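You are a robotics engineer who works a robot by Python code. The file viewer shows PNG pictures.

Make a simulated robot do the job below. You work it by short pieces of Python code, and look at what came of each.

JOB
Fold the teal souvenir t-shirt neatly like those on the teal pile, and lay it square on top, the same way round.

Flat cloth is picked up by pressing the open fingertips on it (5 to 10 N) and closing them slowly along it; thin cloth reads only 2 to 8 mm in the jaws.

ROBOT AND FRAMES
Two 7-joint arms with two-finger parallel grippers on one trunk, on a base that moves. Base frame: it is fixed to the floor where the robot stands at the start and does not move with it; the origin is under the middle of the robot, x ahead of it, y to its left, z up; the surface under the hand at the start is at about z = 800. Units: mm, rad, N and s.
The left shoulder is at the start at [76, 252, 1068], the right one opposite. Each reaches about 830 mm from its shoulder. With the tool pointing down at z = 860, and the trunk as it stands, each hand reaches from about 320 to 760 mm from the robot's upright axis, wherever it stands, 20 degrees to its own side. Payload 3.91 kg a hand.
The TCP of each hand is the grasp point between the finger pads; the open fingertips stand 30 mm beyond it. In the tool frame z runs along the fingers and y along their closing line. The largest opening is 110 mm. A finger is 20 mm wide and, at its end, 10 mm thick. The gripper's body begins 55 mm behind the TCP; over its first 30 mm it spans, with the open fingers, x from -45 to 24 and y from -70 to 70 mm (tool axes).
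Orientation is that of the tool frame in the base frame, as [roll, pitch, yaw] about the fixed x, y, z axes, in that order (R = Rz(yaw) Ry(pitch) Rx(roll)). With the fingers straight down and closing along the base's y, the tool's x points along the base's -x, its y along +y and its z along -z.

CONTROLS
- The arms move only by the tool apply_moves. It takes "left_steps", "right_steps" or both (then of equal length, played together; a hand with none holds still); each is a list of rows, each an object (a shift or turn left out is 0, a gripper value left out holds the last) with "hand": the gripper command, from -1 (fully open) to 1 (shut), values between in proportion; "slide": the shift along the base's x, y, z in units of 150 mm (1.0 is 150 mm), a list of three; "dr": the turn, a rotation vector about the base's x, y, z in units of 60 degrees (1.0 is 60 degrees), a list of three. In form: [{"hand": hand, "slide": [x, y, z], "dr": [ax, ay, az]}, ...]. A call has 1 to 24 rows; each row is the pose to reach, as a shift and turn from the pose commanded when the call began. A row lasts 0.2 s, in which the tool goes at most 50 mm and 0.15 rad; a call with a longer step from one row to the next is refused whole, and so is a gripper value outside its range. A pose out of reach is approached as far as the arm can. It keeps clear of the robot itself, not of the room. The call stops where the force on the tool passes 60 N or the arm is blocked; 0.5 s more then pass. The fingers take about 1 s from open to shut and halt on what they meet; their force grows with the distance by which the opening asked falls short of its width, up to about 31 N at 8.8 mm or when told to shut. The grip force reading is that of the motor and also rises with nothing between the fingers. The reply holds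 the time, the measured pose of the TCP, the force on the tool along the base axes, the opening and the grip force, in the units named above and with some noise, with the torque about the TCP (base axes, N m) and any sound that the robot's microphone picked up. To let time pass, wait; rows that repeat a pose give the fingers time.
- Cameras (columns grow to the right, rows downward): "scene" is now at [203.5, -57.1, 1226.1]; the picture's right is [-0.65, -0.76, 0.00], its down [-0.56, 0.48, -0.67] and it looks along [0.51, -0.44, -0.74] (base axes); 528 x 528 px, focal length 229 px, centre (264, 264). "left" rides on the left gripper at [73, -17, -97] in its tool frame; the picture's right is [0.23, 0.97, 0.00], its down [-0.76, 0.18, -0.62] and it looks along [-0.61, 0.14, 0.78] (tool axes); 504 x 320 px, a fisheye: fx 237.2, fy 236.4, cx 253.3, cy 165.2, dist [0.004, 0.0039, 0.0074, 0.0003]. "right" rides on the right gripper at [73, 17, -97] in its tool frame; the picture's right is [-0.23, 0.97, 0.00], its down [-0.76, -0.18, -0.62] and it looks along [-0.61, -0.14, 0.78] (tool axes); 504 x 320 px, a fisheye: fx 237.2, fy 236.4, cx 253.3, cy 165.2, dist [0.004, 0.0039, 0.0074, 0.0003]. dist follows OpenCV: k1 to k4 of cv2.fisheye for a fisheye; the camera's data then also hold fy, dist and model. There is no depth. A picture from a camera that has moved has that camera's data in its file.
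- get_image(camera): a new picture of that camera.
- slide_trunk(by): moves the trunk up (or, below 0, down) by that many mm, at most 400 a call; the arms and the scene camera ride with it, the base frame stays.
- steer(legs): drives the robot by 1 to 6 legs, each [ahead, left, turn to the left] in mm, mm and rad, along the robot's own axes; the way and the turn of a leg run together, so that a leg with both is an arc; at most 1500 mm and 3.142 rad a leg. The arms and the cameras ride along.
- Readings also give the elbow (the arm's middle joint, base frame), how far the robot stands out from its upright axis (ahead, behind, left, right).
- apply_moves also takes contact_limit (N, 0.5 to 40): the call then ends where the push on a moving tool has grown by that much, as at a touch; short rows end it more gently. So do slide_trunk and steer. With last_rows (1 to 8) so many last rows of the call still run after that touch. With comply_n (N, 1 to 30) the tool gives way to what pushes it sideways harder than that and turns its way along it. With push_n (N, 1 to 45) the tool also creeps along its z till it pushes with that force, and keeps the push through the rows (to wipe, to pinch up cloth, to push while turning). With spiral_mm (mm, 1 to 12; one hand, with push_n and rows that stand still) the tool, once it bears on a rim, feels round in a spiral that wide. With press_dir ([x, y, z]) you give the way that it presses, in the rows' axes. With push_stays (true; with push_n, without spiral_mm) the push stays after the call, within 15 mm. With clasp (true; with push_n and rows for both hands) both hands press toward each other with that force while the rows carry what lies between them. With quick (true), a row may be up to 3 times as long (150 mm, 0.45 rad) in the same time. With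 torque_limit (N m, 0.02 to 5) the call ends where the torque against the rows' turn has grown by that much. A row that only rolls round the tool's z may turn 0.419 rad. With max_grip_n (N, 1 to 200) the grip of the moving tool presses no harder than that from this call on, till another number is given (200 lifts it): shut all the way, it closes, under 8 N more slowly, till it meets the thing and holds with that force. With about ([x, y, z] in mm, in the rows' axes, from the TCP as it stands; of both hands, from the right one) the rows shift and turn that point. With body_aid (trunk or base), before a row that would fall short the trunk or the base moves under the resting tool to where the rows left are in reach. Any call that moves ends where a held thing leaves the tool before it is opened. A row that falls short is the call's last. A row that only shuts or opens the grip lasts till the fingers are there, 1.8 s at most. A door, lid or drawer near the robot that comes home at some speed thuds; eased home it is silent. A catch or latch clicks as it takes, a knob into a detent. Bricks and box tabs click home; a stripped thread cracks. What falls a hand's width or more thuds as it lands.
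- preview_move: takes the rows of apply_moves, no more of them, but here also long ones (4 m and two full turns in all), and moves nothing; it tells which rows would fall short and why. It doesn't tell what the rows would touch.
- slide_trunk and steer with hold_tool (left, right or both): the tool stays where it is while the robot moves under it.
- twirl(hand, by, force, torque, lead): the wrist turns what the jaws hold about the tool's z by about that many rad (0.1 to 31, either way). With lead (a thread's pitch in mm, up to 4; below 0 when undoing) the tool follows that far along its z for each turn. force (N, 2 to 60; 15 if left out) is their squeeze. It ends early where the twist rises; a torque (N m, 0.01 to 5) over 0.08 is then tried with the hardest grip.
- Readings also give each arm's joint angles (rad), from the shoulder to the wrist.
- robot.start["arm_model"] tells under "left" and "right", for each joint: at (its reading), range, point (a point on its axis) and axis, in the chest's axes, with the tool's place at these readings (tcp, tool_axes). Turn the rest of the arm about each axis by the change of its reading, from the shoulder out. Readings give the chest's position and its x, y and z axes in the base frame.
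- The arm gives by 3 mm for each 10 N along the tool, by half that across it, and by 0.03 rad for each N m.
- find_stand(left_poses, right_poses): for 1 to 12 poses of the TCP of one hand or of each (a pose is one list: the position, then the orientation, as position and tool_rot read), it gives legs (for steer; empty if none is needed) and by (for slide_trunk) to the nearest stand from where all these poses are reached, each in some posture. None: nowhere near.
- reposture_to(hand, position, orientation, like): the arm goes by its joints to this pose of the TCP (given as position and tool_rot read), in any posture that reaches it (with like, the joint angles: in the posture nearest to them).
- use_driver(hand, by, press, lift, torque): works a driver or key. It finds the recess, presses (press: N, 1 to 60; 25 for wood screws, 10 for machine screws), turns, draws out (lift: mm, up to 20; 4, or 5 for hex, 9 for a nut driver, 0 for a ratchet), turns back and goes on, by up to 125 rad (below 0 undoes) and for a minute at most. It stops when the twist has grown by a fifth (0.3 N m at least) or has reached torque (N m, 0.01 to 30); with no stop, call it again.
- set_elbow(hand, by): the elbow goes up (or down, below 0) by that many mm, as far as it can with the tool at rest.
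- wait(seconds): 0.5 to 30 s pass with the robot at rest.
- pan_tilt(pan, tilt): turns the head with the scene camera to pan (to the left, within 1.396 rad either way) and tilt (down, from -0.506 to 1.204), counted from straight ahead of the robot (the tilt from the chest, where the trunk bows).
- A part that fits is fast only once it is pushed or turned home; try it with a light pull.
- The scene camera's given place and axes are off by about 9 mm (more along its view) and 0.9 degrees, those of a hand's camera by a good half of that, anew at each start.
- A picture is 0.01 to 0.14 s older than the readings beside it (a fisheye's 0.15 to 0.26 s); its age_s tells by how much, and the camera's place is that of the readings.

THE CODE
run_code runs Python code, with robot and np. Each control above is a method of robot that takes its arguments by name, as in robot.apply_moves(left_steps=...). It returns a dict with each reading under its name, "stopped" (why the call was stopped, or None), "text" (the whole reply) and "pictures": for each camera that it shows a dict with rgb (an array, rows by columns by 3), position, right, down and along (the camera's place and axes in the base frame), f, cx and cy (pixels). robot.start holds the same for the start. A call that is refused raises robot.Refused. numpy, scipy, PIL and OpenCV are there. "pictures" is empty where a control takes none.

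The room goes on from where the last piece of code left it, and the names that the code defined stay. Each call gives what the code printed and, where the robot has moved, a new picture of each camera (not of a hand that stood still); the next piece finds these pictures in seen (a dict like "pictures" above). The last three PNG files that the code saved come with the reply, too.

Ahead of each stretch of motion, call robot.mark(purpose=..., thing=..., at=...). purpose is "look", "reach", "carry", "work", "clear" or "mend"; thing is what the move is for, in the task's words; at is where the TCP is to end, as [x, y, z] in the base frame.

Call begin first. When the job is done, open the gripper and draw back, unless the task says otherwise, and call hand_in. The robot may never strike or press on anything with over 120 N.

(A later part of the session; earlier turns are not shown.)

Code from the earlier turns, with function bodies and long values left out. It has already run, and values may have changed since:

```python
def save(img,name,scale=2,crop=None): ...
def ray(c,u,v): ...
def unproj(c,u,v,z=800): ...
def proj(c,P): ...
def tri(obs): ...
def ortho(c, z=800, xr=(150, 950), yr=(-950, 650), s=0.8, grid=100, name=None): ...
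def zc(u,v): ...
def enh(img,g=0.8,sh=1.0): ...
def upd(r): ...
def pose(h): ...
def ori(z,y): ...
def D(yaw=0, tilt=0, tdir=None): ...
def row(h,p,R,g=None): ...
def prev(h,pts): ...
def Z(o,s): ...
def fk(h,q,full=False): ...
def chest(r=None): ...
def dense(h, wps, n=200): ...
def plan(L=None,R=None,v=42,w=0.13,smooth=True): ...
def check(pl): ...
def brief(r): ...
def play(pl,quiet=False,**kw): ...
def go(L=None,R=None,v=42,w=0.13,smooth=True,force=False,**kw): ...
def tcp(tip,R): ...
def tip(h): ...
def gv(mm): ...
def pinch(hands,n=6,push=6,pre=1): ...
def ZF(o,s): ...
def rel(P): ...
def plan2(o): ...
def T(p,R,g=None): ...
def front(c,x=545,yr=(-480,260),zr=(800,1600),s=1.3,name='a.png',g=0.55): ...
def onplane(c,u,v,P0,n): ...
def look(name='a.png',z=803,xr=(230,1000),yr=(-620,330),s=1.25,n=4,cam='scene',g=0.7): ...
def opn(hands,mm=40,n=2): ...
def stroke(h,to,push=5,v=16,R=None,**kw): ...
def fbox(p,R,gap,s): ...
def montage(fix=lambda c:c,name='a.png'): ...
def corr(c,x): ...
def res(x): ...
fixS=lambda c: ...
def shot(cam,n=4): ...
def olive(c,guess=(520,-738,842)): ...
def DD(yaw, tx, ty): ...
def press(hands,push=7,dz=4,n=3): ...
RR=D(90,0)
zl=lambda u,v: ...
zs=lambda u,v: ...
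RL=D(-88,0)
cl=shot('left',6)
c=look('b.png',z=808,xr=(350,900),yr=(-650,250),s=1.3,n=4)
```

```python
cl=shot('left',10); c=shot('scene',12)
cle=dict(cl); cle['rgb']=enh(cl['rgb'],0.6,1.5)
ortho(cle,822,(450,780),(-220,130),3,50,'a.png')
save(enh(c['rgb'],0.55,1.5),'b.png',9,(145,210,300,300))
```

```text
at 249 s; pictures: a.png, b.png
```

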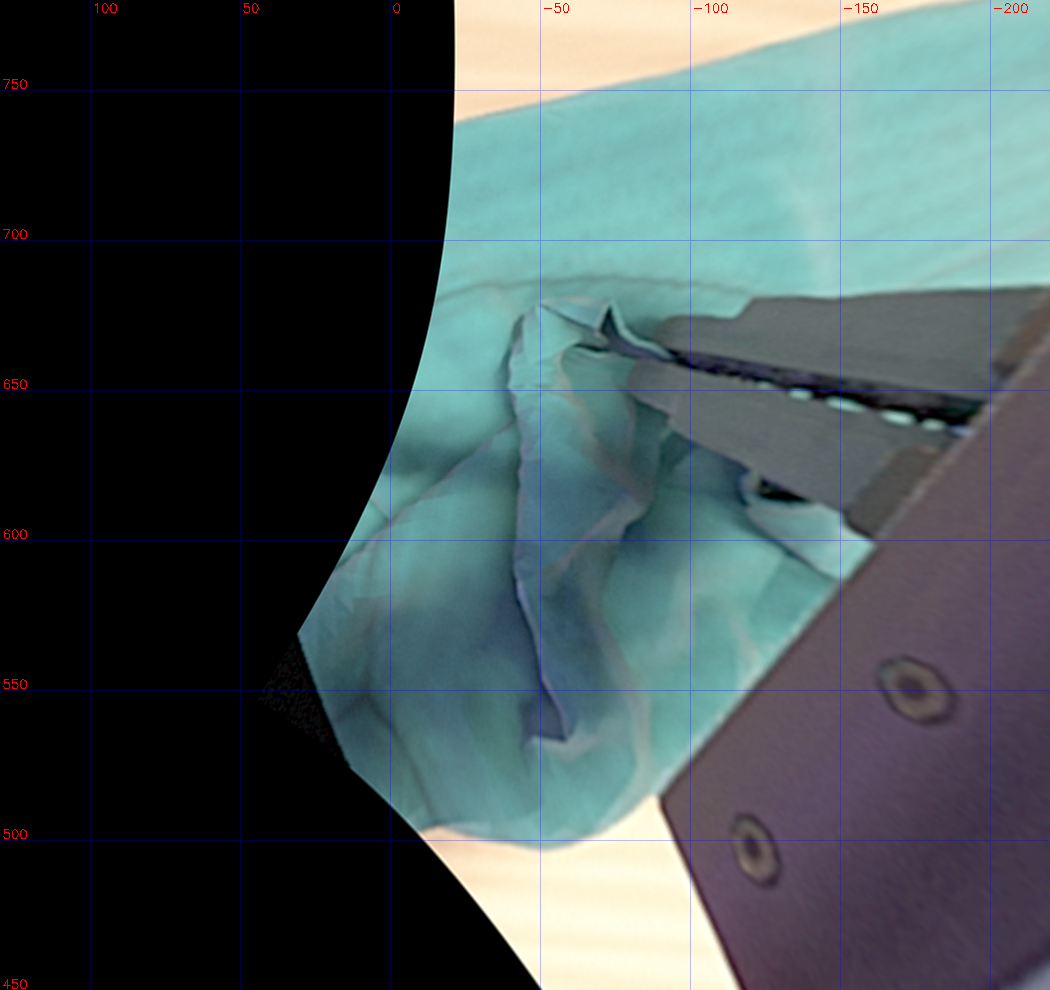

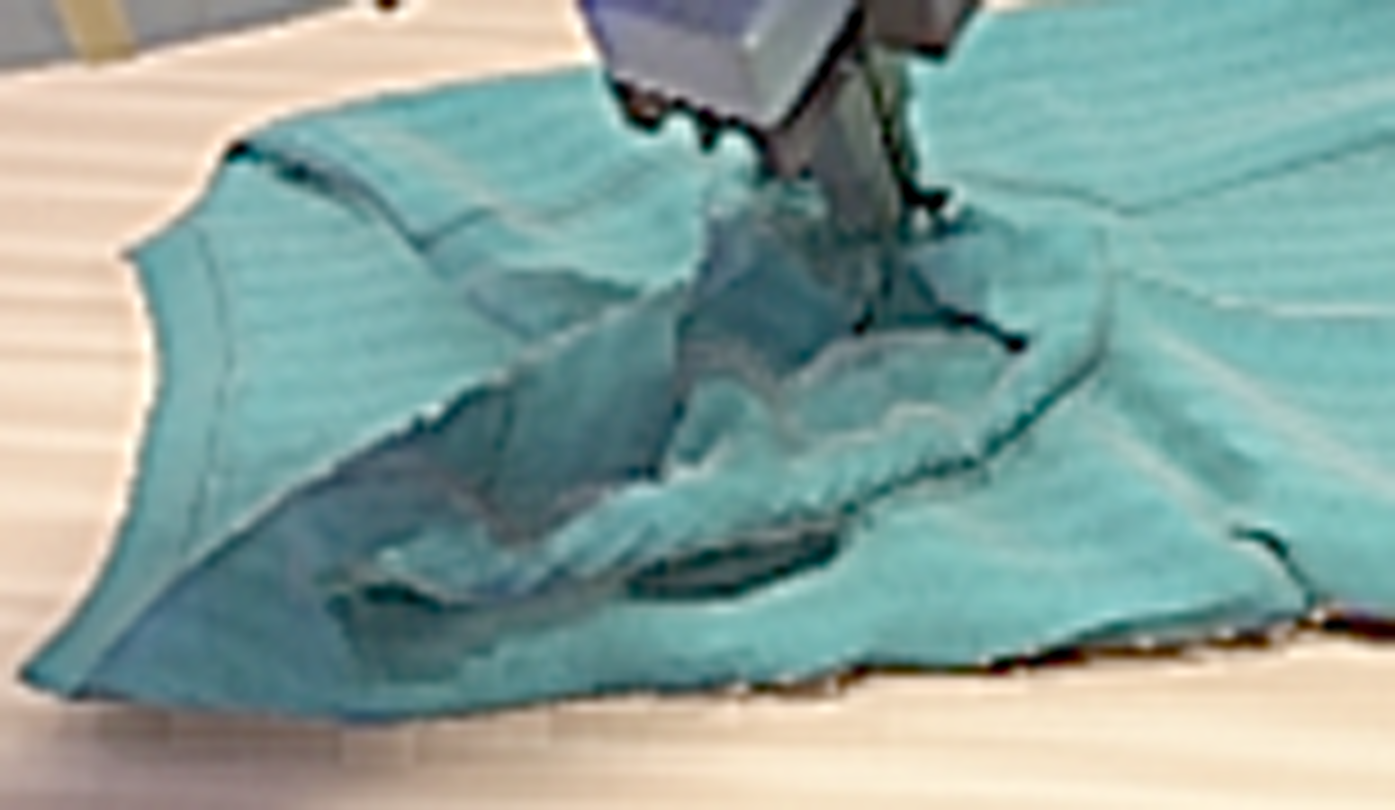

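```python
robot.mark(purpose='mend',thing='near sleeve of the teal t-shirt',at=[360,-94,856])
r=go(L=[T([612,-68,878],D(-110,0)),T([550,-66,922],D(-104,0)),T([470,-72,930],D(-98,0)),T([400,-84,890],D(-92,0)),T([358,-94,826],D(-86,0))],
     R=[T([585,-523,848],RR),T([555,-525,868],RR),T([522,-527,872],RR),T([492,-530,858],RR),T([470,-533,838],RR)],v=34)
r=go(L=[T([356,-94,824],D(-86,0),gv(26)),T([356,-90,845],DD(-84,0,-4),gv(30)),T([362,-62,885],DD(-75,0,-15),gv(30))],v=22)
cl=shot('left',8)
c=look('b.png',z=806,xr=(250,900),yr=(-650,250),s=1.2,n=8)
save(enh(cl['rgb'],0.8,1.5),'a.png',5,(160,5,400,200))
save(enh(c['rgb'],0.6,1.5),'c.png',9,(175,295,305,405))
```

```text
t 251.8 stopped: None chest [68.4, -140.4, 1069.5] ["left joints allow a turn about the tool's z of: [3.316, -2.618]", "right joints allow a turn about the tool's z of: [3.84, -2.094]"]
left: p=[358.0, -93.2, 855.7] z=[ 0.01  0.   -1.  ] y=[1.   0.08 0.01] F=[0.1, -0.3, 0.0] gap=2.9 gf=31.2 q=[2.09, 0.4, -1.57, 2.22, 1.52, -1.59, 0.33] el=[405.0, 211.0, 1043.0]
right: p=[471.0, -532.9, 868.8] z=[-0.01  0.   -1.  ] y=[-1.    0.    0.01] F=[0.3, 0.2, 0.3] gap=3.4 gf=28.2 q=[-0.69, 1.9, 1.2, 1.94, 1.64, -1.47, -0.9] el=[213.0, -699.0, 1090.0]
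t 254.1 stopped: None chest [68.0, -140.3, 1071.6] ["left joints allow a turn about the tool's z of: [3.316, -2.618]"]
left: p=[362.7, -54.8, 914.5] z=[-0.   -0.26 -0.97] y=[ 0.97  0.25 -0.07] F=[0.2, 0.0, 0.2] gap=30.0 gf=0.1 q=[2.09, 0.69, -1.38, 2.35, 1.63, -1.45, 0.35] el=[362.0, 300.0, 1053.0]
right: p=[471.0, -532.9, 868.5] z=[-0.01  0.   -1.  ] y=[-1.    0.    0.01] F=[0.3, 0.1, 0.2] gap=3.4 gf=28.2 q=[-0.7, 1.9, 1.19, 1.93, 1.64, -1.46, -0.9] el=[214.0, -699.0, 1092.0]
at 264 s; pictures: scene, right, left, b.png, a.png, c.png
```

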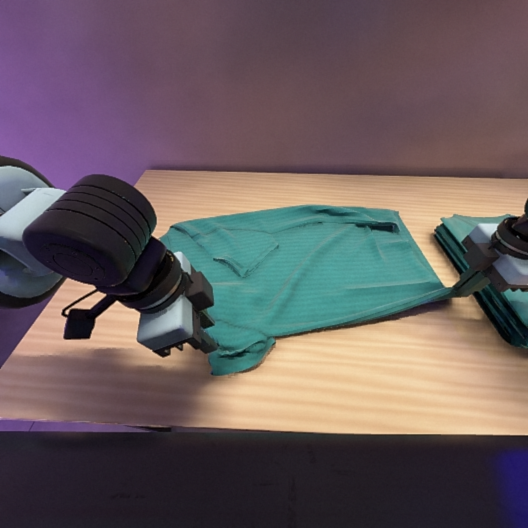

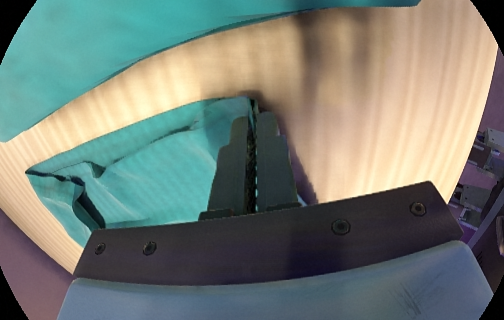

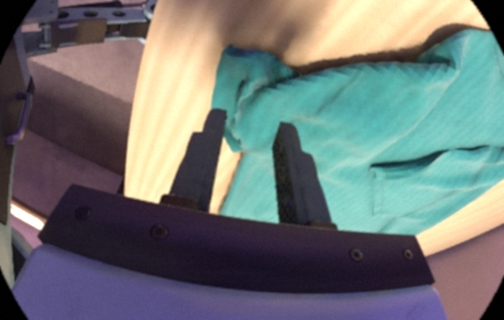

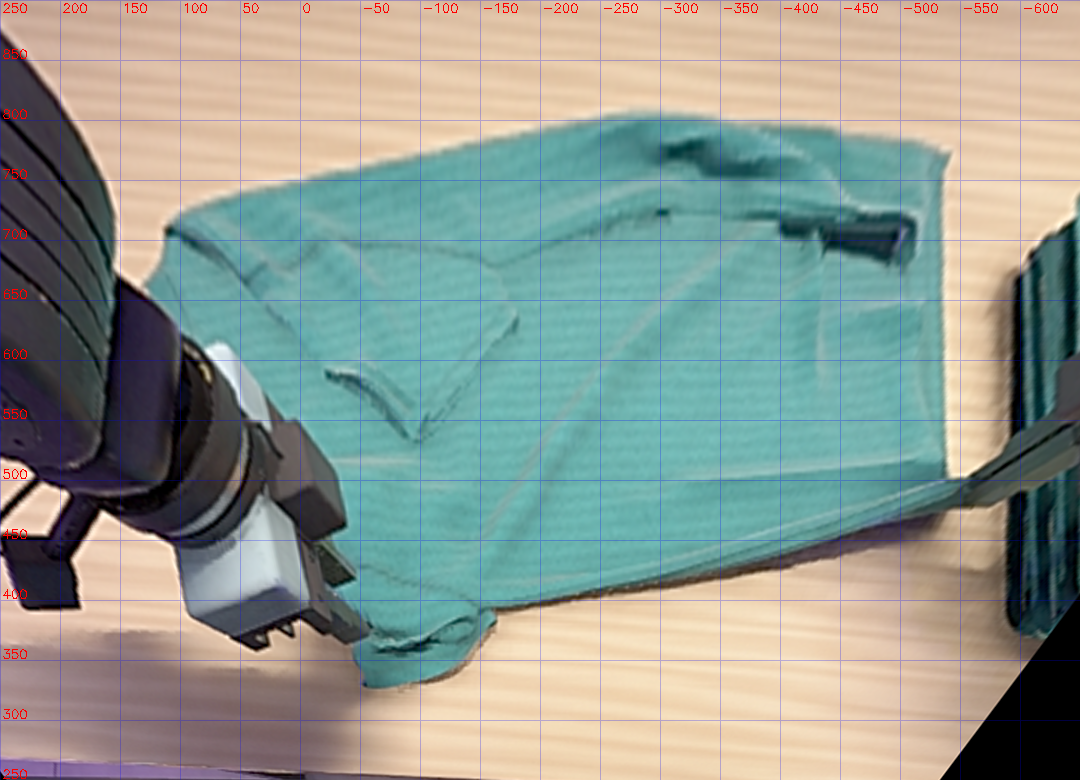

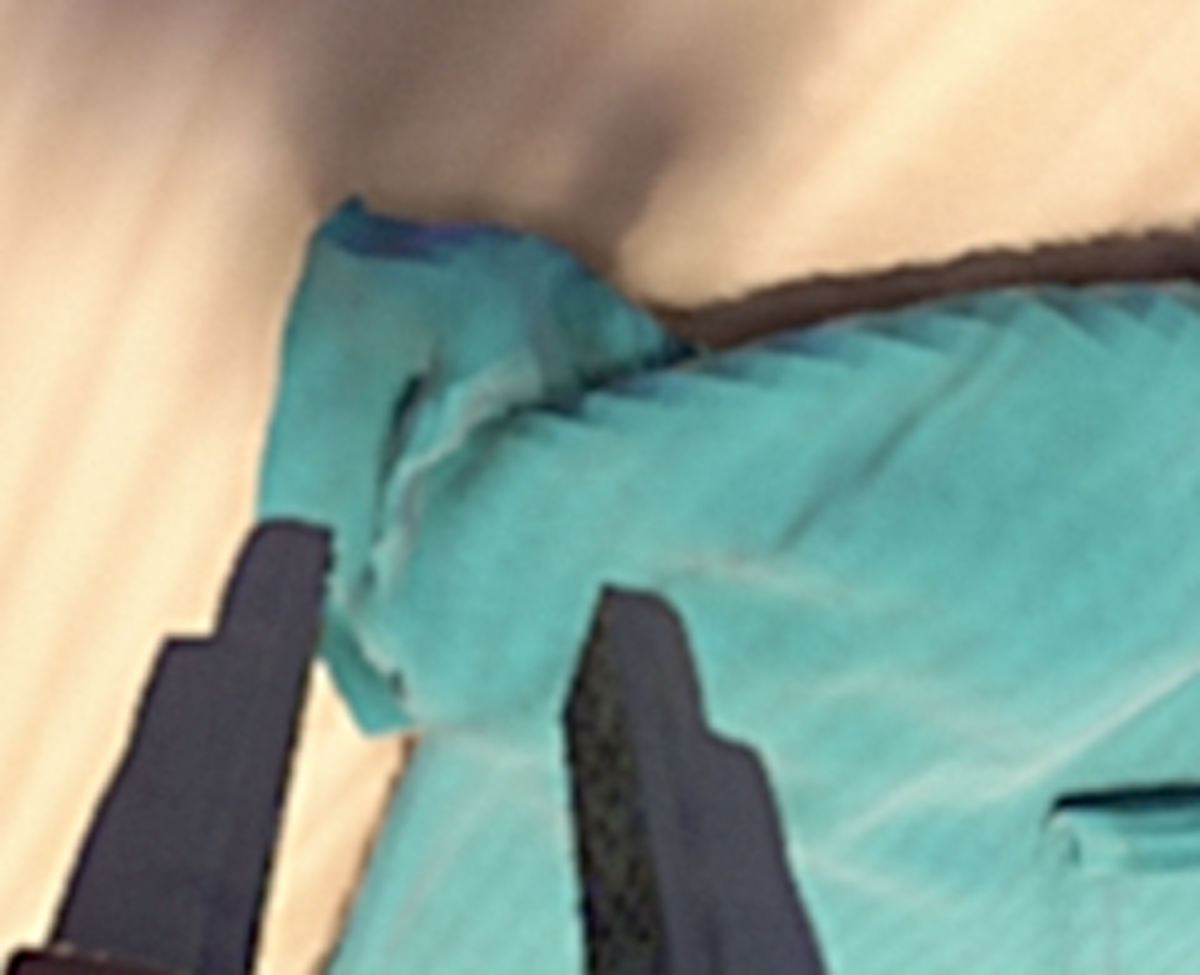

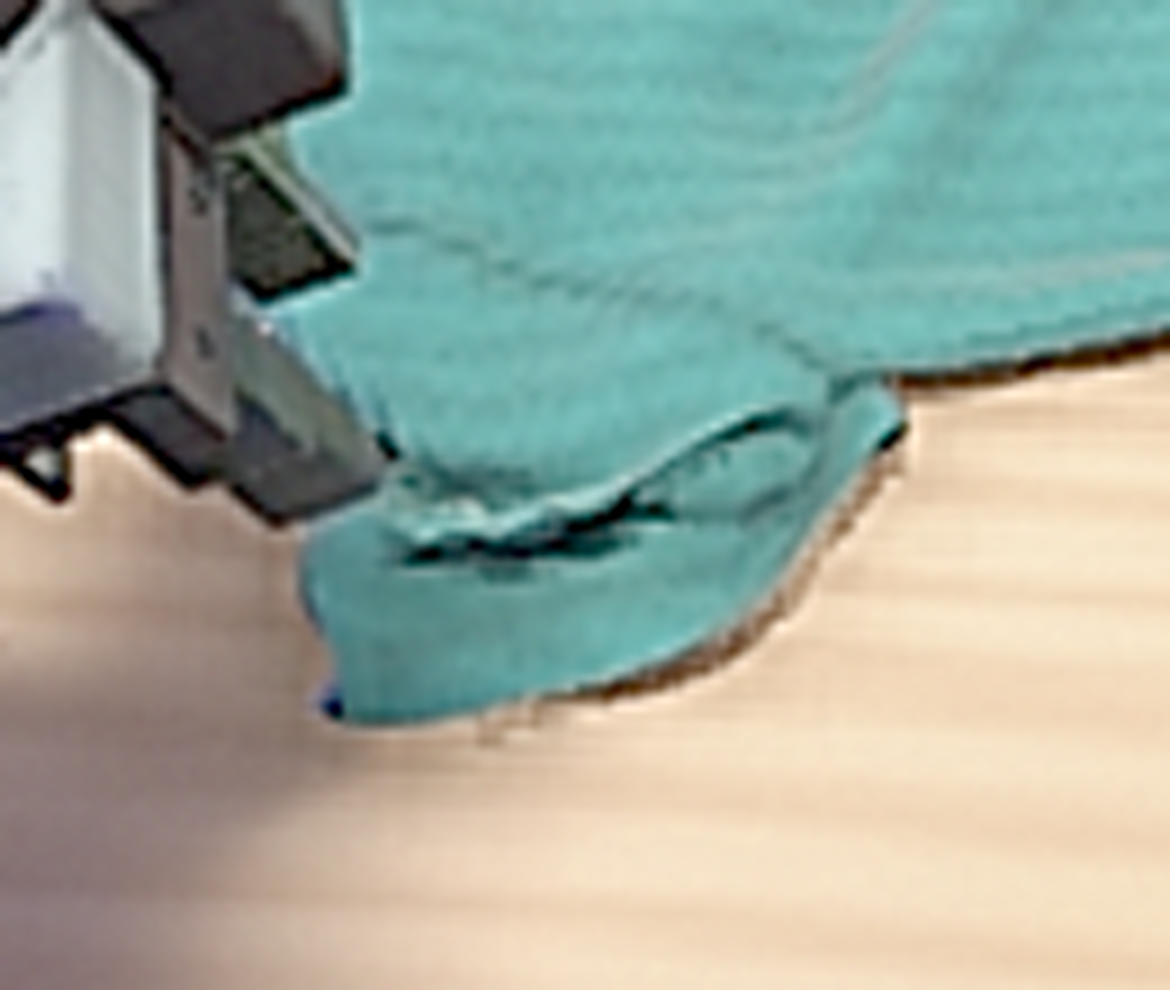

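```python
cle=dict(cl); cle['rgb']=enh(cl['rgb'],0.8,1.5)
ortho(cle,806,(280,620),(-220,150),3,50,'a.png')
save(enh(cl['rgb'],0.8,1.5),'b.png',4,(200,0,504,200))
```

```text
at 264 s; pictures: a.png, b.png
```

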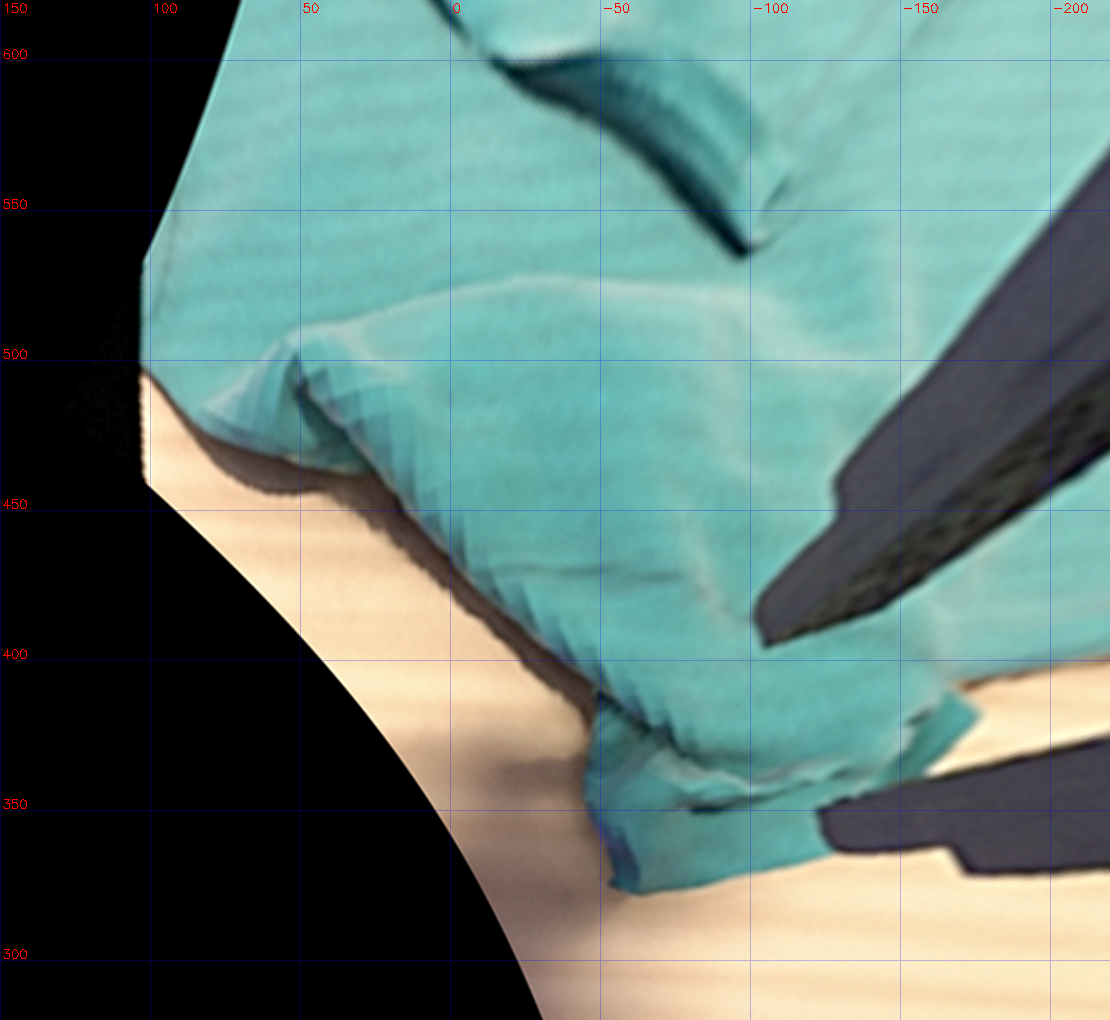

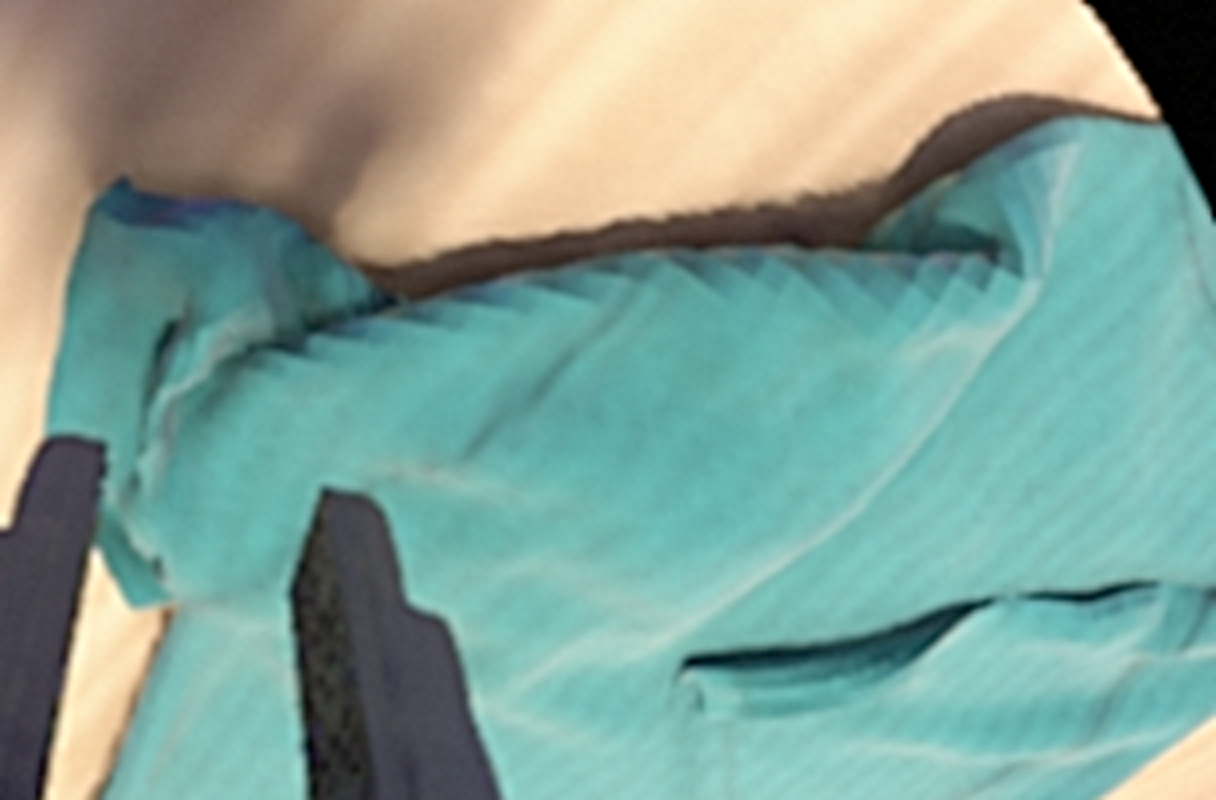

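```python
zl=lambda u,v:(cl,160+u/5,5+v/5); zs=lambda u,v:(c,175+u/9,295+v/9)
for a,b in (((355,198),(328,706)),((315,235),(345,720)),((362,732),(905,425)),((420,378),(405,555)),((520,232),(302,575)),((400,470),(500,535))):
    print(a,b,tri([zl(*a),zs(*b)]))
for tp,Rr in (([340,-62,806],D(-90,0)),([270,-115,830],DD(-70,-10,0)),([255,-100,850],DD(-70,-15,0)),([275,-120,812],DD(-60,-10,0))):
    print(tp,check(plan(L=[T(tp,Rr)]))[:300])
```

```text
(355, 198) (328, 706) (array([327.5, -53.3, 807.6]), array([1.7, 1.7]))
(315, 235) (345, 720) (array([323.8, -58.6, 815.2]), array([0.9, 0.9]))
(362, 732) (905, 425) (array([ 377.8, -163.6,  817.4]), array([0., 0.]))
(420, 378) (405, 555) (array([349.4, -68.3, 826.2]), array([1., 1.]))
(520, 232) (302, 575) (array([352.8, -45.3, 806.9]), array([0.3, 0.3]))
(400, 470) (500, 535) (array([353.6, -86.1, 827. ]), array([0.2, 0.2]))
[340, -62, 806] 3 rows: every row is in reach
[270, -115, 830] 3 rows: every row is in reach
[255, -100, 850] 3 rows: every row is in reach
[275, -120, 812] 4 rows: every row is in reach
at 264 s; pictures: scene
```

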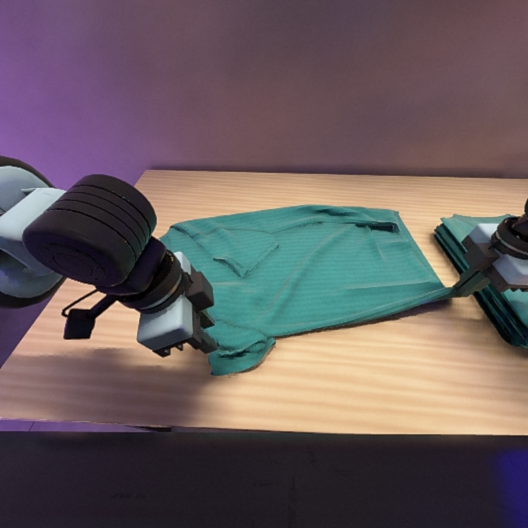

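```python
robot.mark(purpose='mend',thing='near sleeve cuff of the teal t-shirt',at=[326,-62,837])
RL=D(-90,0)
r=go(L=[T([328,-62,845],RL,gv(30)),T([326,-62,807.5],RL,gv(30))],v=22)
cl=shot('left',8)
save(enh(cl['rgb'],0.7,1.2),'a.png',5,(150,20,390,200))
```

```text
t 265.3 stopped: None chest [68.4, -140.4, 1069.0] ["left joints allow a turn about the tool's z of: [3.316, -2.618]"]
left: p=[325.1, -61.8, 837.6] z=[-0.  0. -1.] y=[ 1.  0. -0.] F=[-0.3, 0.1, 0.3] gap=30.0 gf=0.0 q=[2.06, 0.49, -1.61, 2.37, 1.47, -1.57, 0.32] el=[395.0, 239.0, 1032.0]
right: p=[470.8, -532.6, 869.2] z=[-0.01  0.   -1.  ] y=[-1.    0.    0.01] F=[0.2, 0.1, 0.1] gap=3.4 gf=28.3 q=[-0.69, 1.9, 1.2, 1.94, 1.64, -1.47, -0.9] el=[214.0, -699.0, 1090.0]
at 266 s; pictures: scene, left, a.png
```

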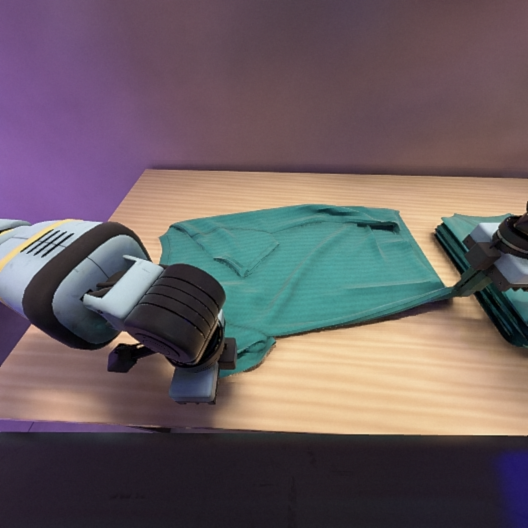

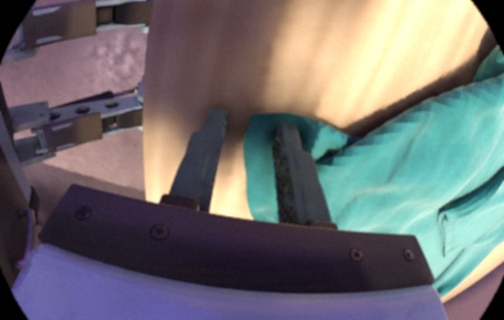

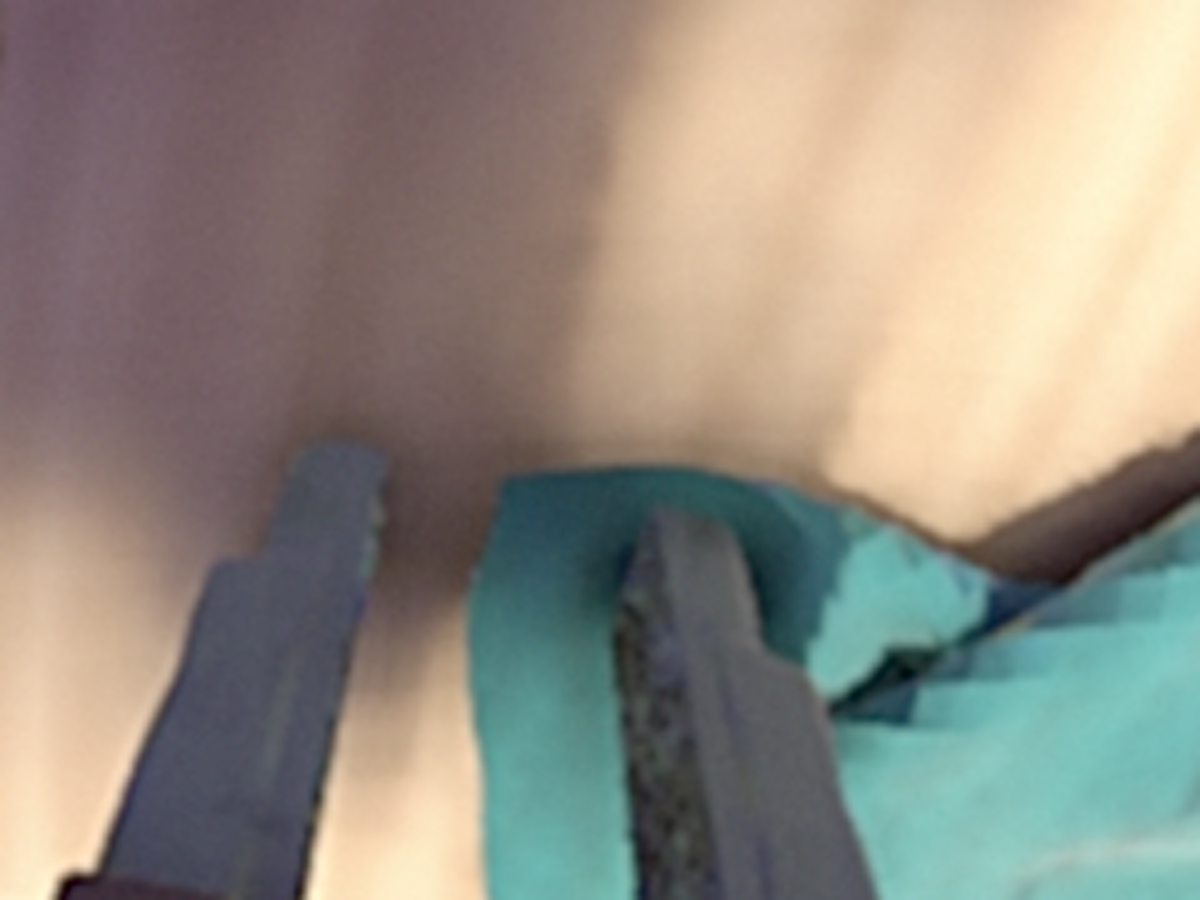

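```python
robot.mark(purpose='mend',thing='near sleeve cuff of the teal t-shirt',at=[272,-98,835])
RL=DD(-90,-6,0)
r=go(L=[T([325,-62,807],RL)],quiet=True)
r=press(['left'],push=4,dz=2,n=2)
r=stroke('left',(270,-98),push=4,v=12)
cl=shot('left',8)
c=look('b.png',z=806,xr=(230,900),yr=(-650,250),s=1.2,n=6)
save(enh(cl['rgb'],0.8,1.2),'a.png',2.4)
```

```text
[([325.6, -62.1, 807.7], [-0.6, 0.8, 5.6])] None
t 269.7 stopped: None chest [68.4, -140.3, 1069.1] ["left joints allow a turn about the tool's z of: [3.491, -2.443]"]
left: p=[273.5, -97.5, 837.5] z=[-0.1  -0.   -0.99] y=[ 0.99  0.   -0.1 ] F=[1.0, 0.0, 2.6] gap=30.0 gf=1.2 q=[2.01, 0.33, -1.59, 2.38, 1.53, -1.56, 0.49] el=[409.0, 189.0, 1018.0]
right: p=[470.9, -532.4, 868.9] z=[-0.01  0.   -1.  ] y=[-1.    0.    0.01] F=[0.2, 0.0, 0.2] gap=3.4 gf=28.5 q=[-0.69, 1.9, 1.2, 1.94, 1.64, -1.47, -0.9] el=[214.0, -699.0, 1090.0]
at 272 s; pictures: scene, left, b.png, a.png
```

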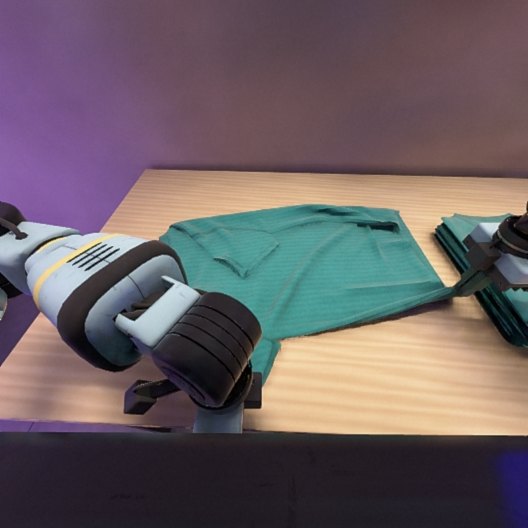

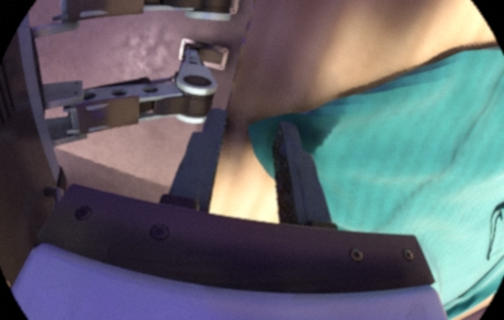

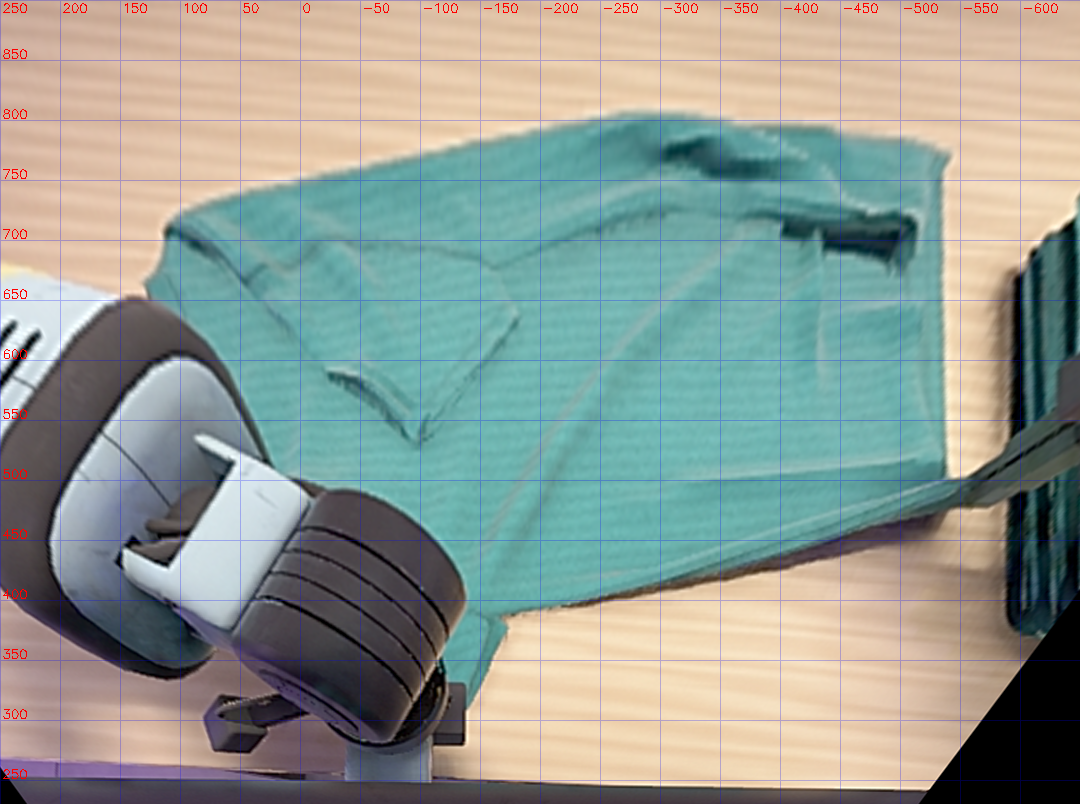

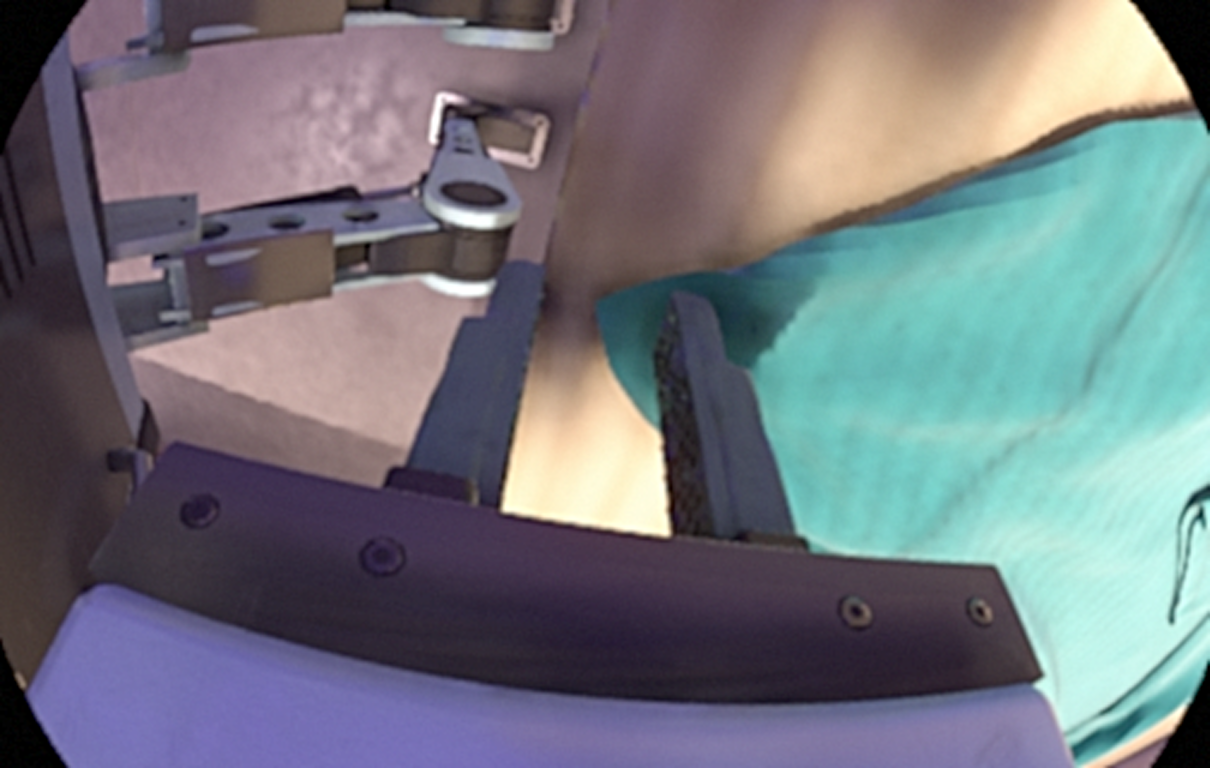

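```python
robot.mark(purpose='reach',thing='near sleeve cuff of the teal t-shirt',at=[330,-85,905])
r=go(L=[T([272,-97,826],RL),T([300,-85,868],DD(-80,-2,-8)),T([335,-75,882],DD(-70,0,-14))],v=30)
cl=shot('left',8)
c=look('b.png',z=805,xr=(230,900),yr=(-650,250),s=1.2,n=6)
cle=dict(cl); cle['rgb']=enh(cl['rgb'],0.8,1.2)
ortho(cle,805,(240,620),(-220,150),2.8,50,'a.png')
save(enh(c['rgb'],0.6,1.5),'c.png',8,(165,295,305,425))
```

```text
t 273.6 stopped: None chest [68.4, -140.3, 1069.0] ["left joints allow a turn about the tool's z of: [3.491, -2.443]"]
left: p=[335.3, -68.0, 910.7] z=[-0.   -0.24 -0.97] y=[ 0.94  0.33 -0.09] F=[0.2, 0.0, 0.0] gap=30.0 gf=0.0 q=[2.07, 0.62, -1.36, 2.41, 1.61, -1.49, 0.57] el=[375.0, 280.0, 1044.0]
right: p=[470.8, -532.5, 868.8] z=[-0.01  0.   -1.  ] y=[-1.    0.    0.01] F=[0.2, 0.2, -0.1] gap=3.4 gf=28.1 q=[-0.69, 1.9, 1.2, 1.94, 1.64, -1.47, -0.9] el=[214.0, -699.0, 1090.0]
at 274 s; pictures: scene, left, b.png, a.png, c.png
```

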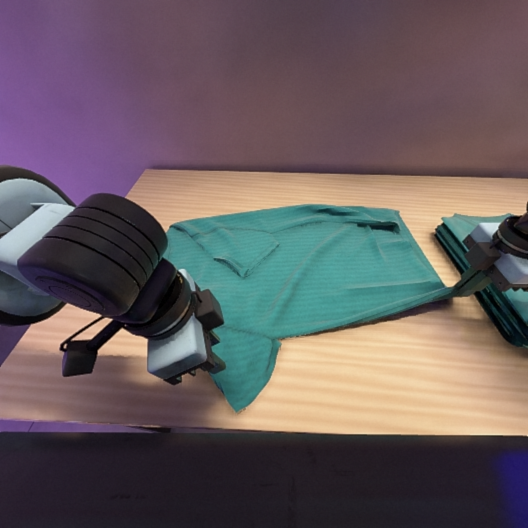

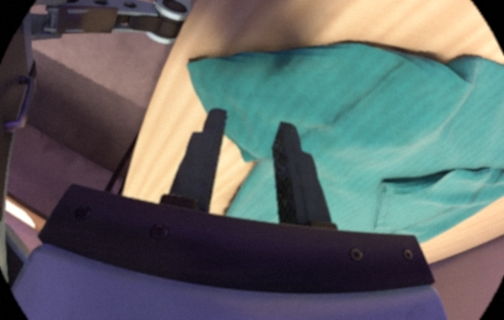

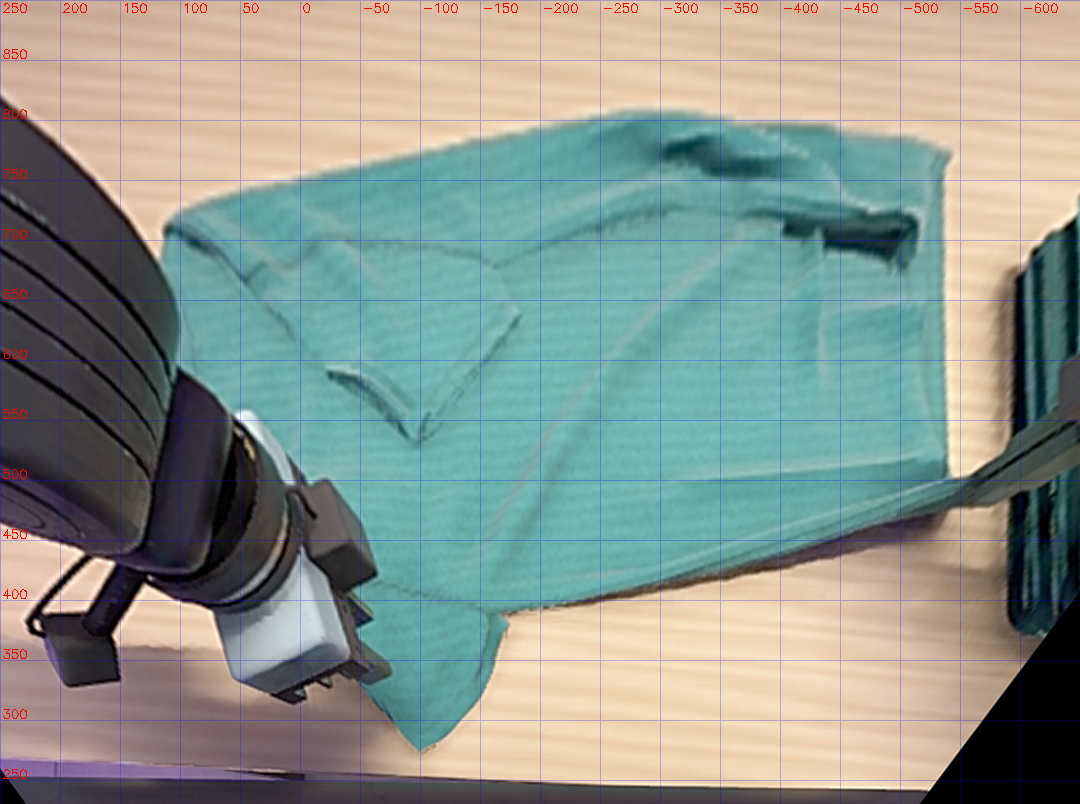

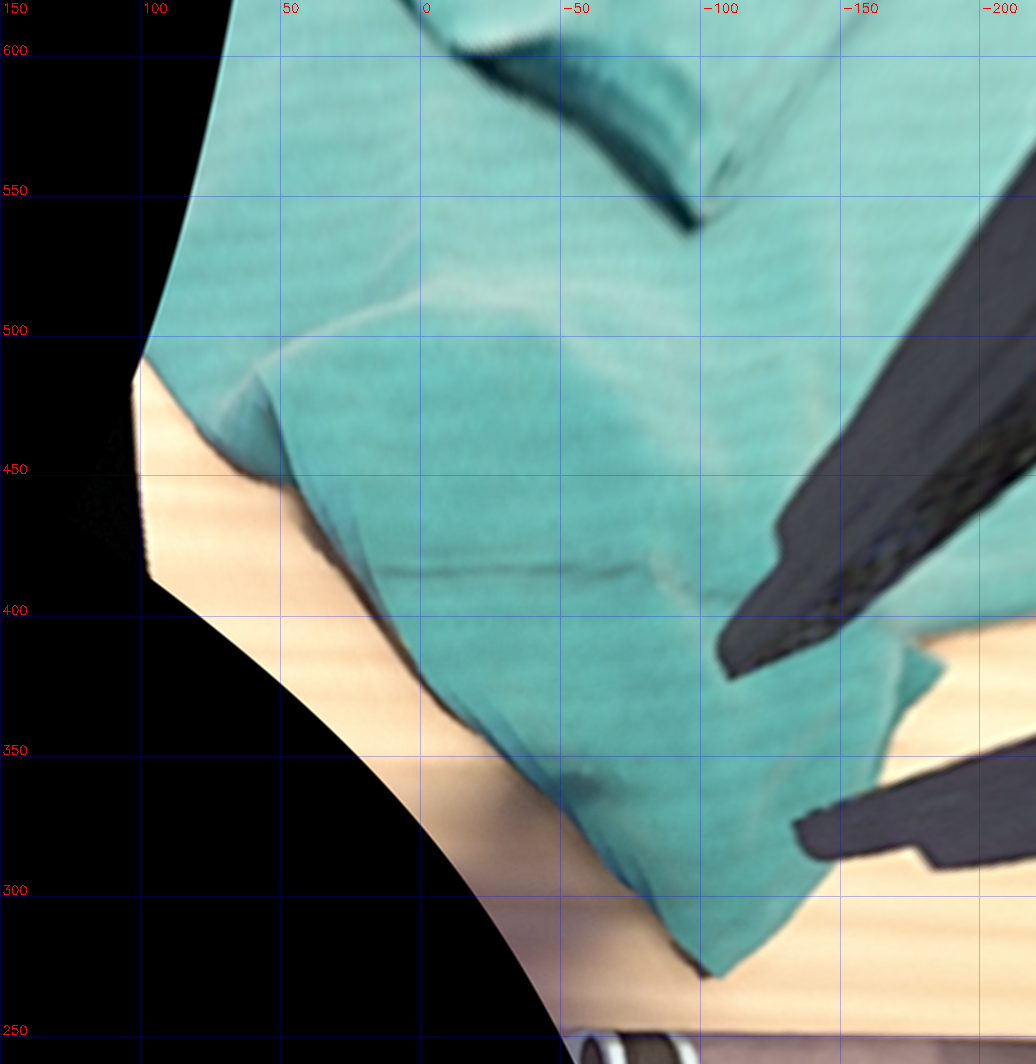

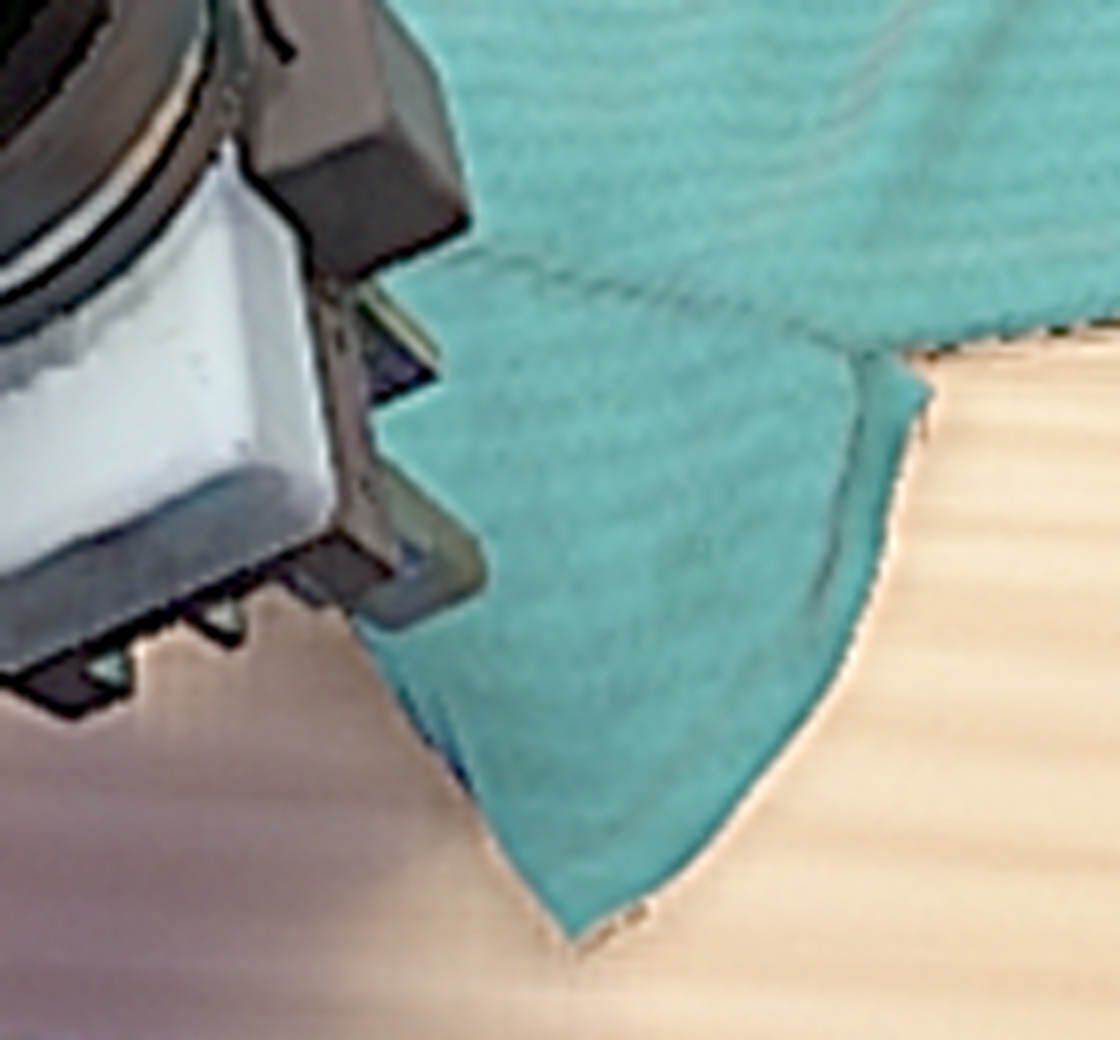

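```python
robot.mark(purpose='work',thing='smooth the near side of the teal t-shirt',at=[458,-560,858])
r=go(R=[T([458,-560,828],RR)],v=10)
cl=shot('left',8); cr=shot('right',4)
c=look('b.png',z=805,xr=(230,900),yr=(-650,250),s=1.2,n=6)
cle=dict(cl); cle['rgb']=enh(cl['rgb'],0.8,1.2)
ortho(cle,805,(240,620),(-220,150),2.8,50,'a.png')
save(enh(cr['rgb'],0.7,1),'c.png',2)
```

```text
t 274.8 stopped: None chest [68.4, -140.4, 1069.0] ["right joints allow a turn about the tool's z of: [3.84, -1.92]"]
left: p=[335.0, -67.8, 911.1] z=[-0.   -0.24 -0.97] y=[ 0.94  0.33 -0.09] F=[0.0, 0.1, 0.0] gap=30.0 gf=0.1 q=[2.07, 0.62, -1.36, 2.41, 1.61, -1.49, 0.57] el=[375.0, 280.0, 1045.0]
right: p=[457.2, -560.9, 857.5] z=[ 0.  0. -1.] y=[-1.  0. -0.] F=[0.6, 0.6, 0.1] gap=3.4 gf=28.6 q=[-0.69, 1.82, 1.17, 1.95, 1.61, -1.45, -0.97] el=[188.0, -709.0, 1081.0]
at 275 s; pictures: scene, right, b.png, a.png, c.png
```

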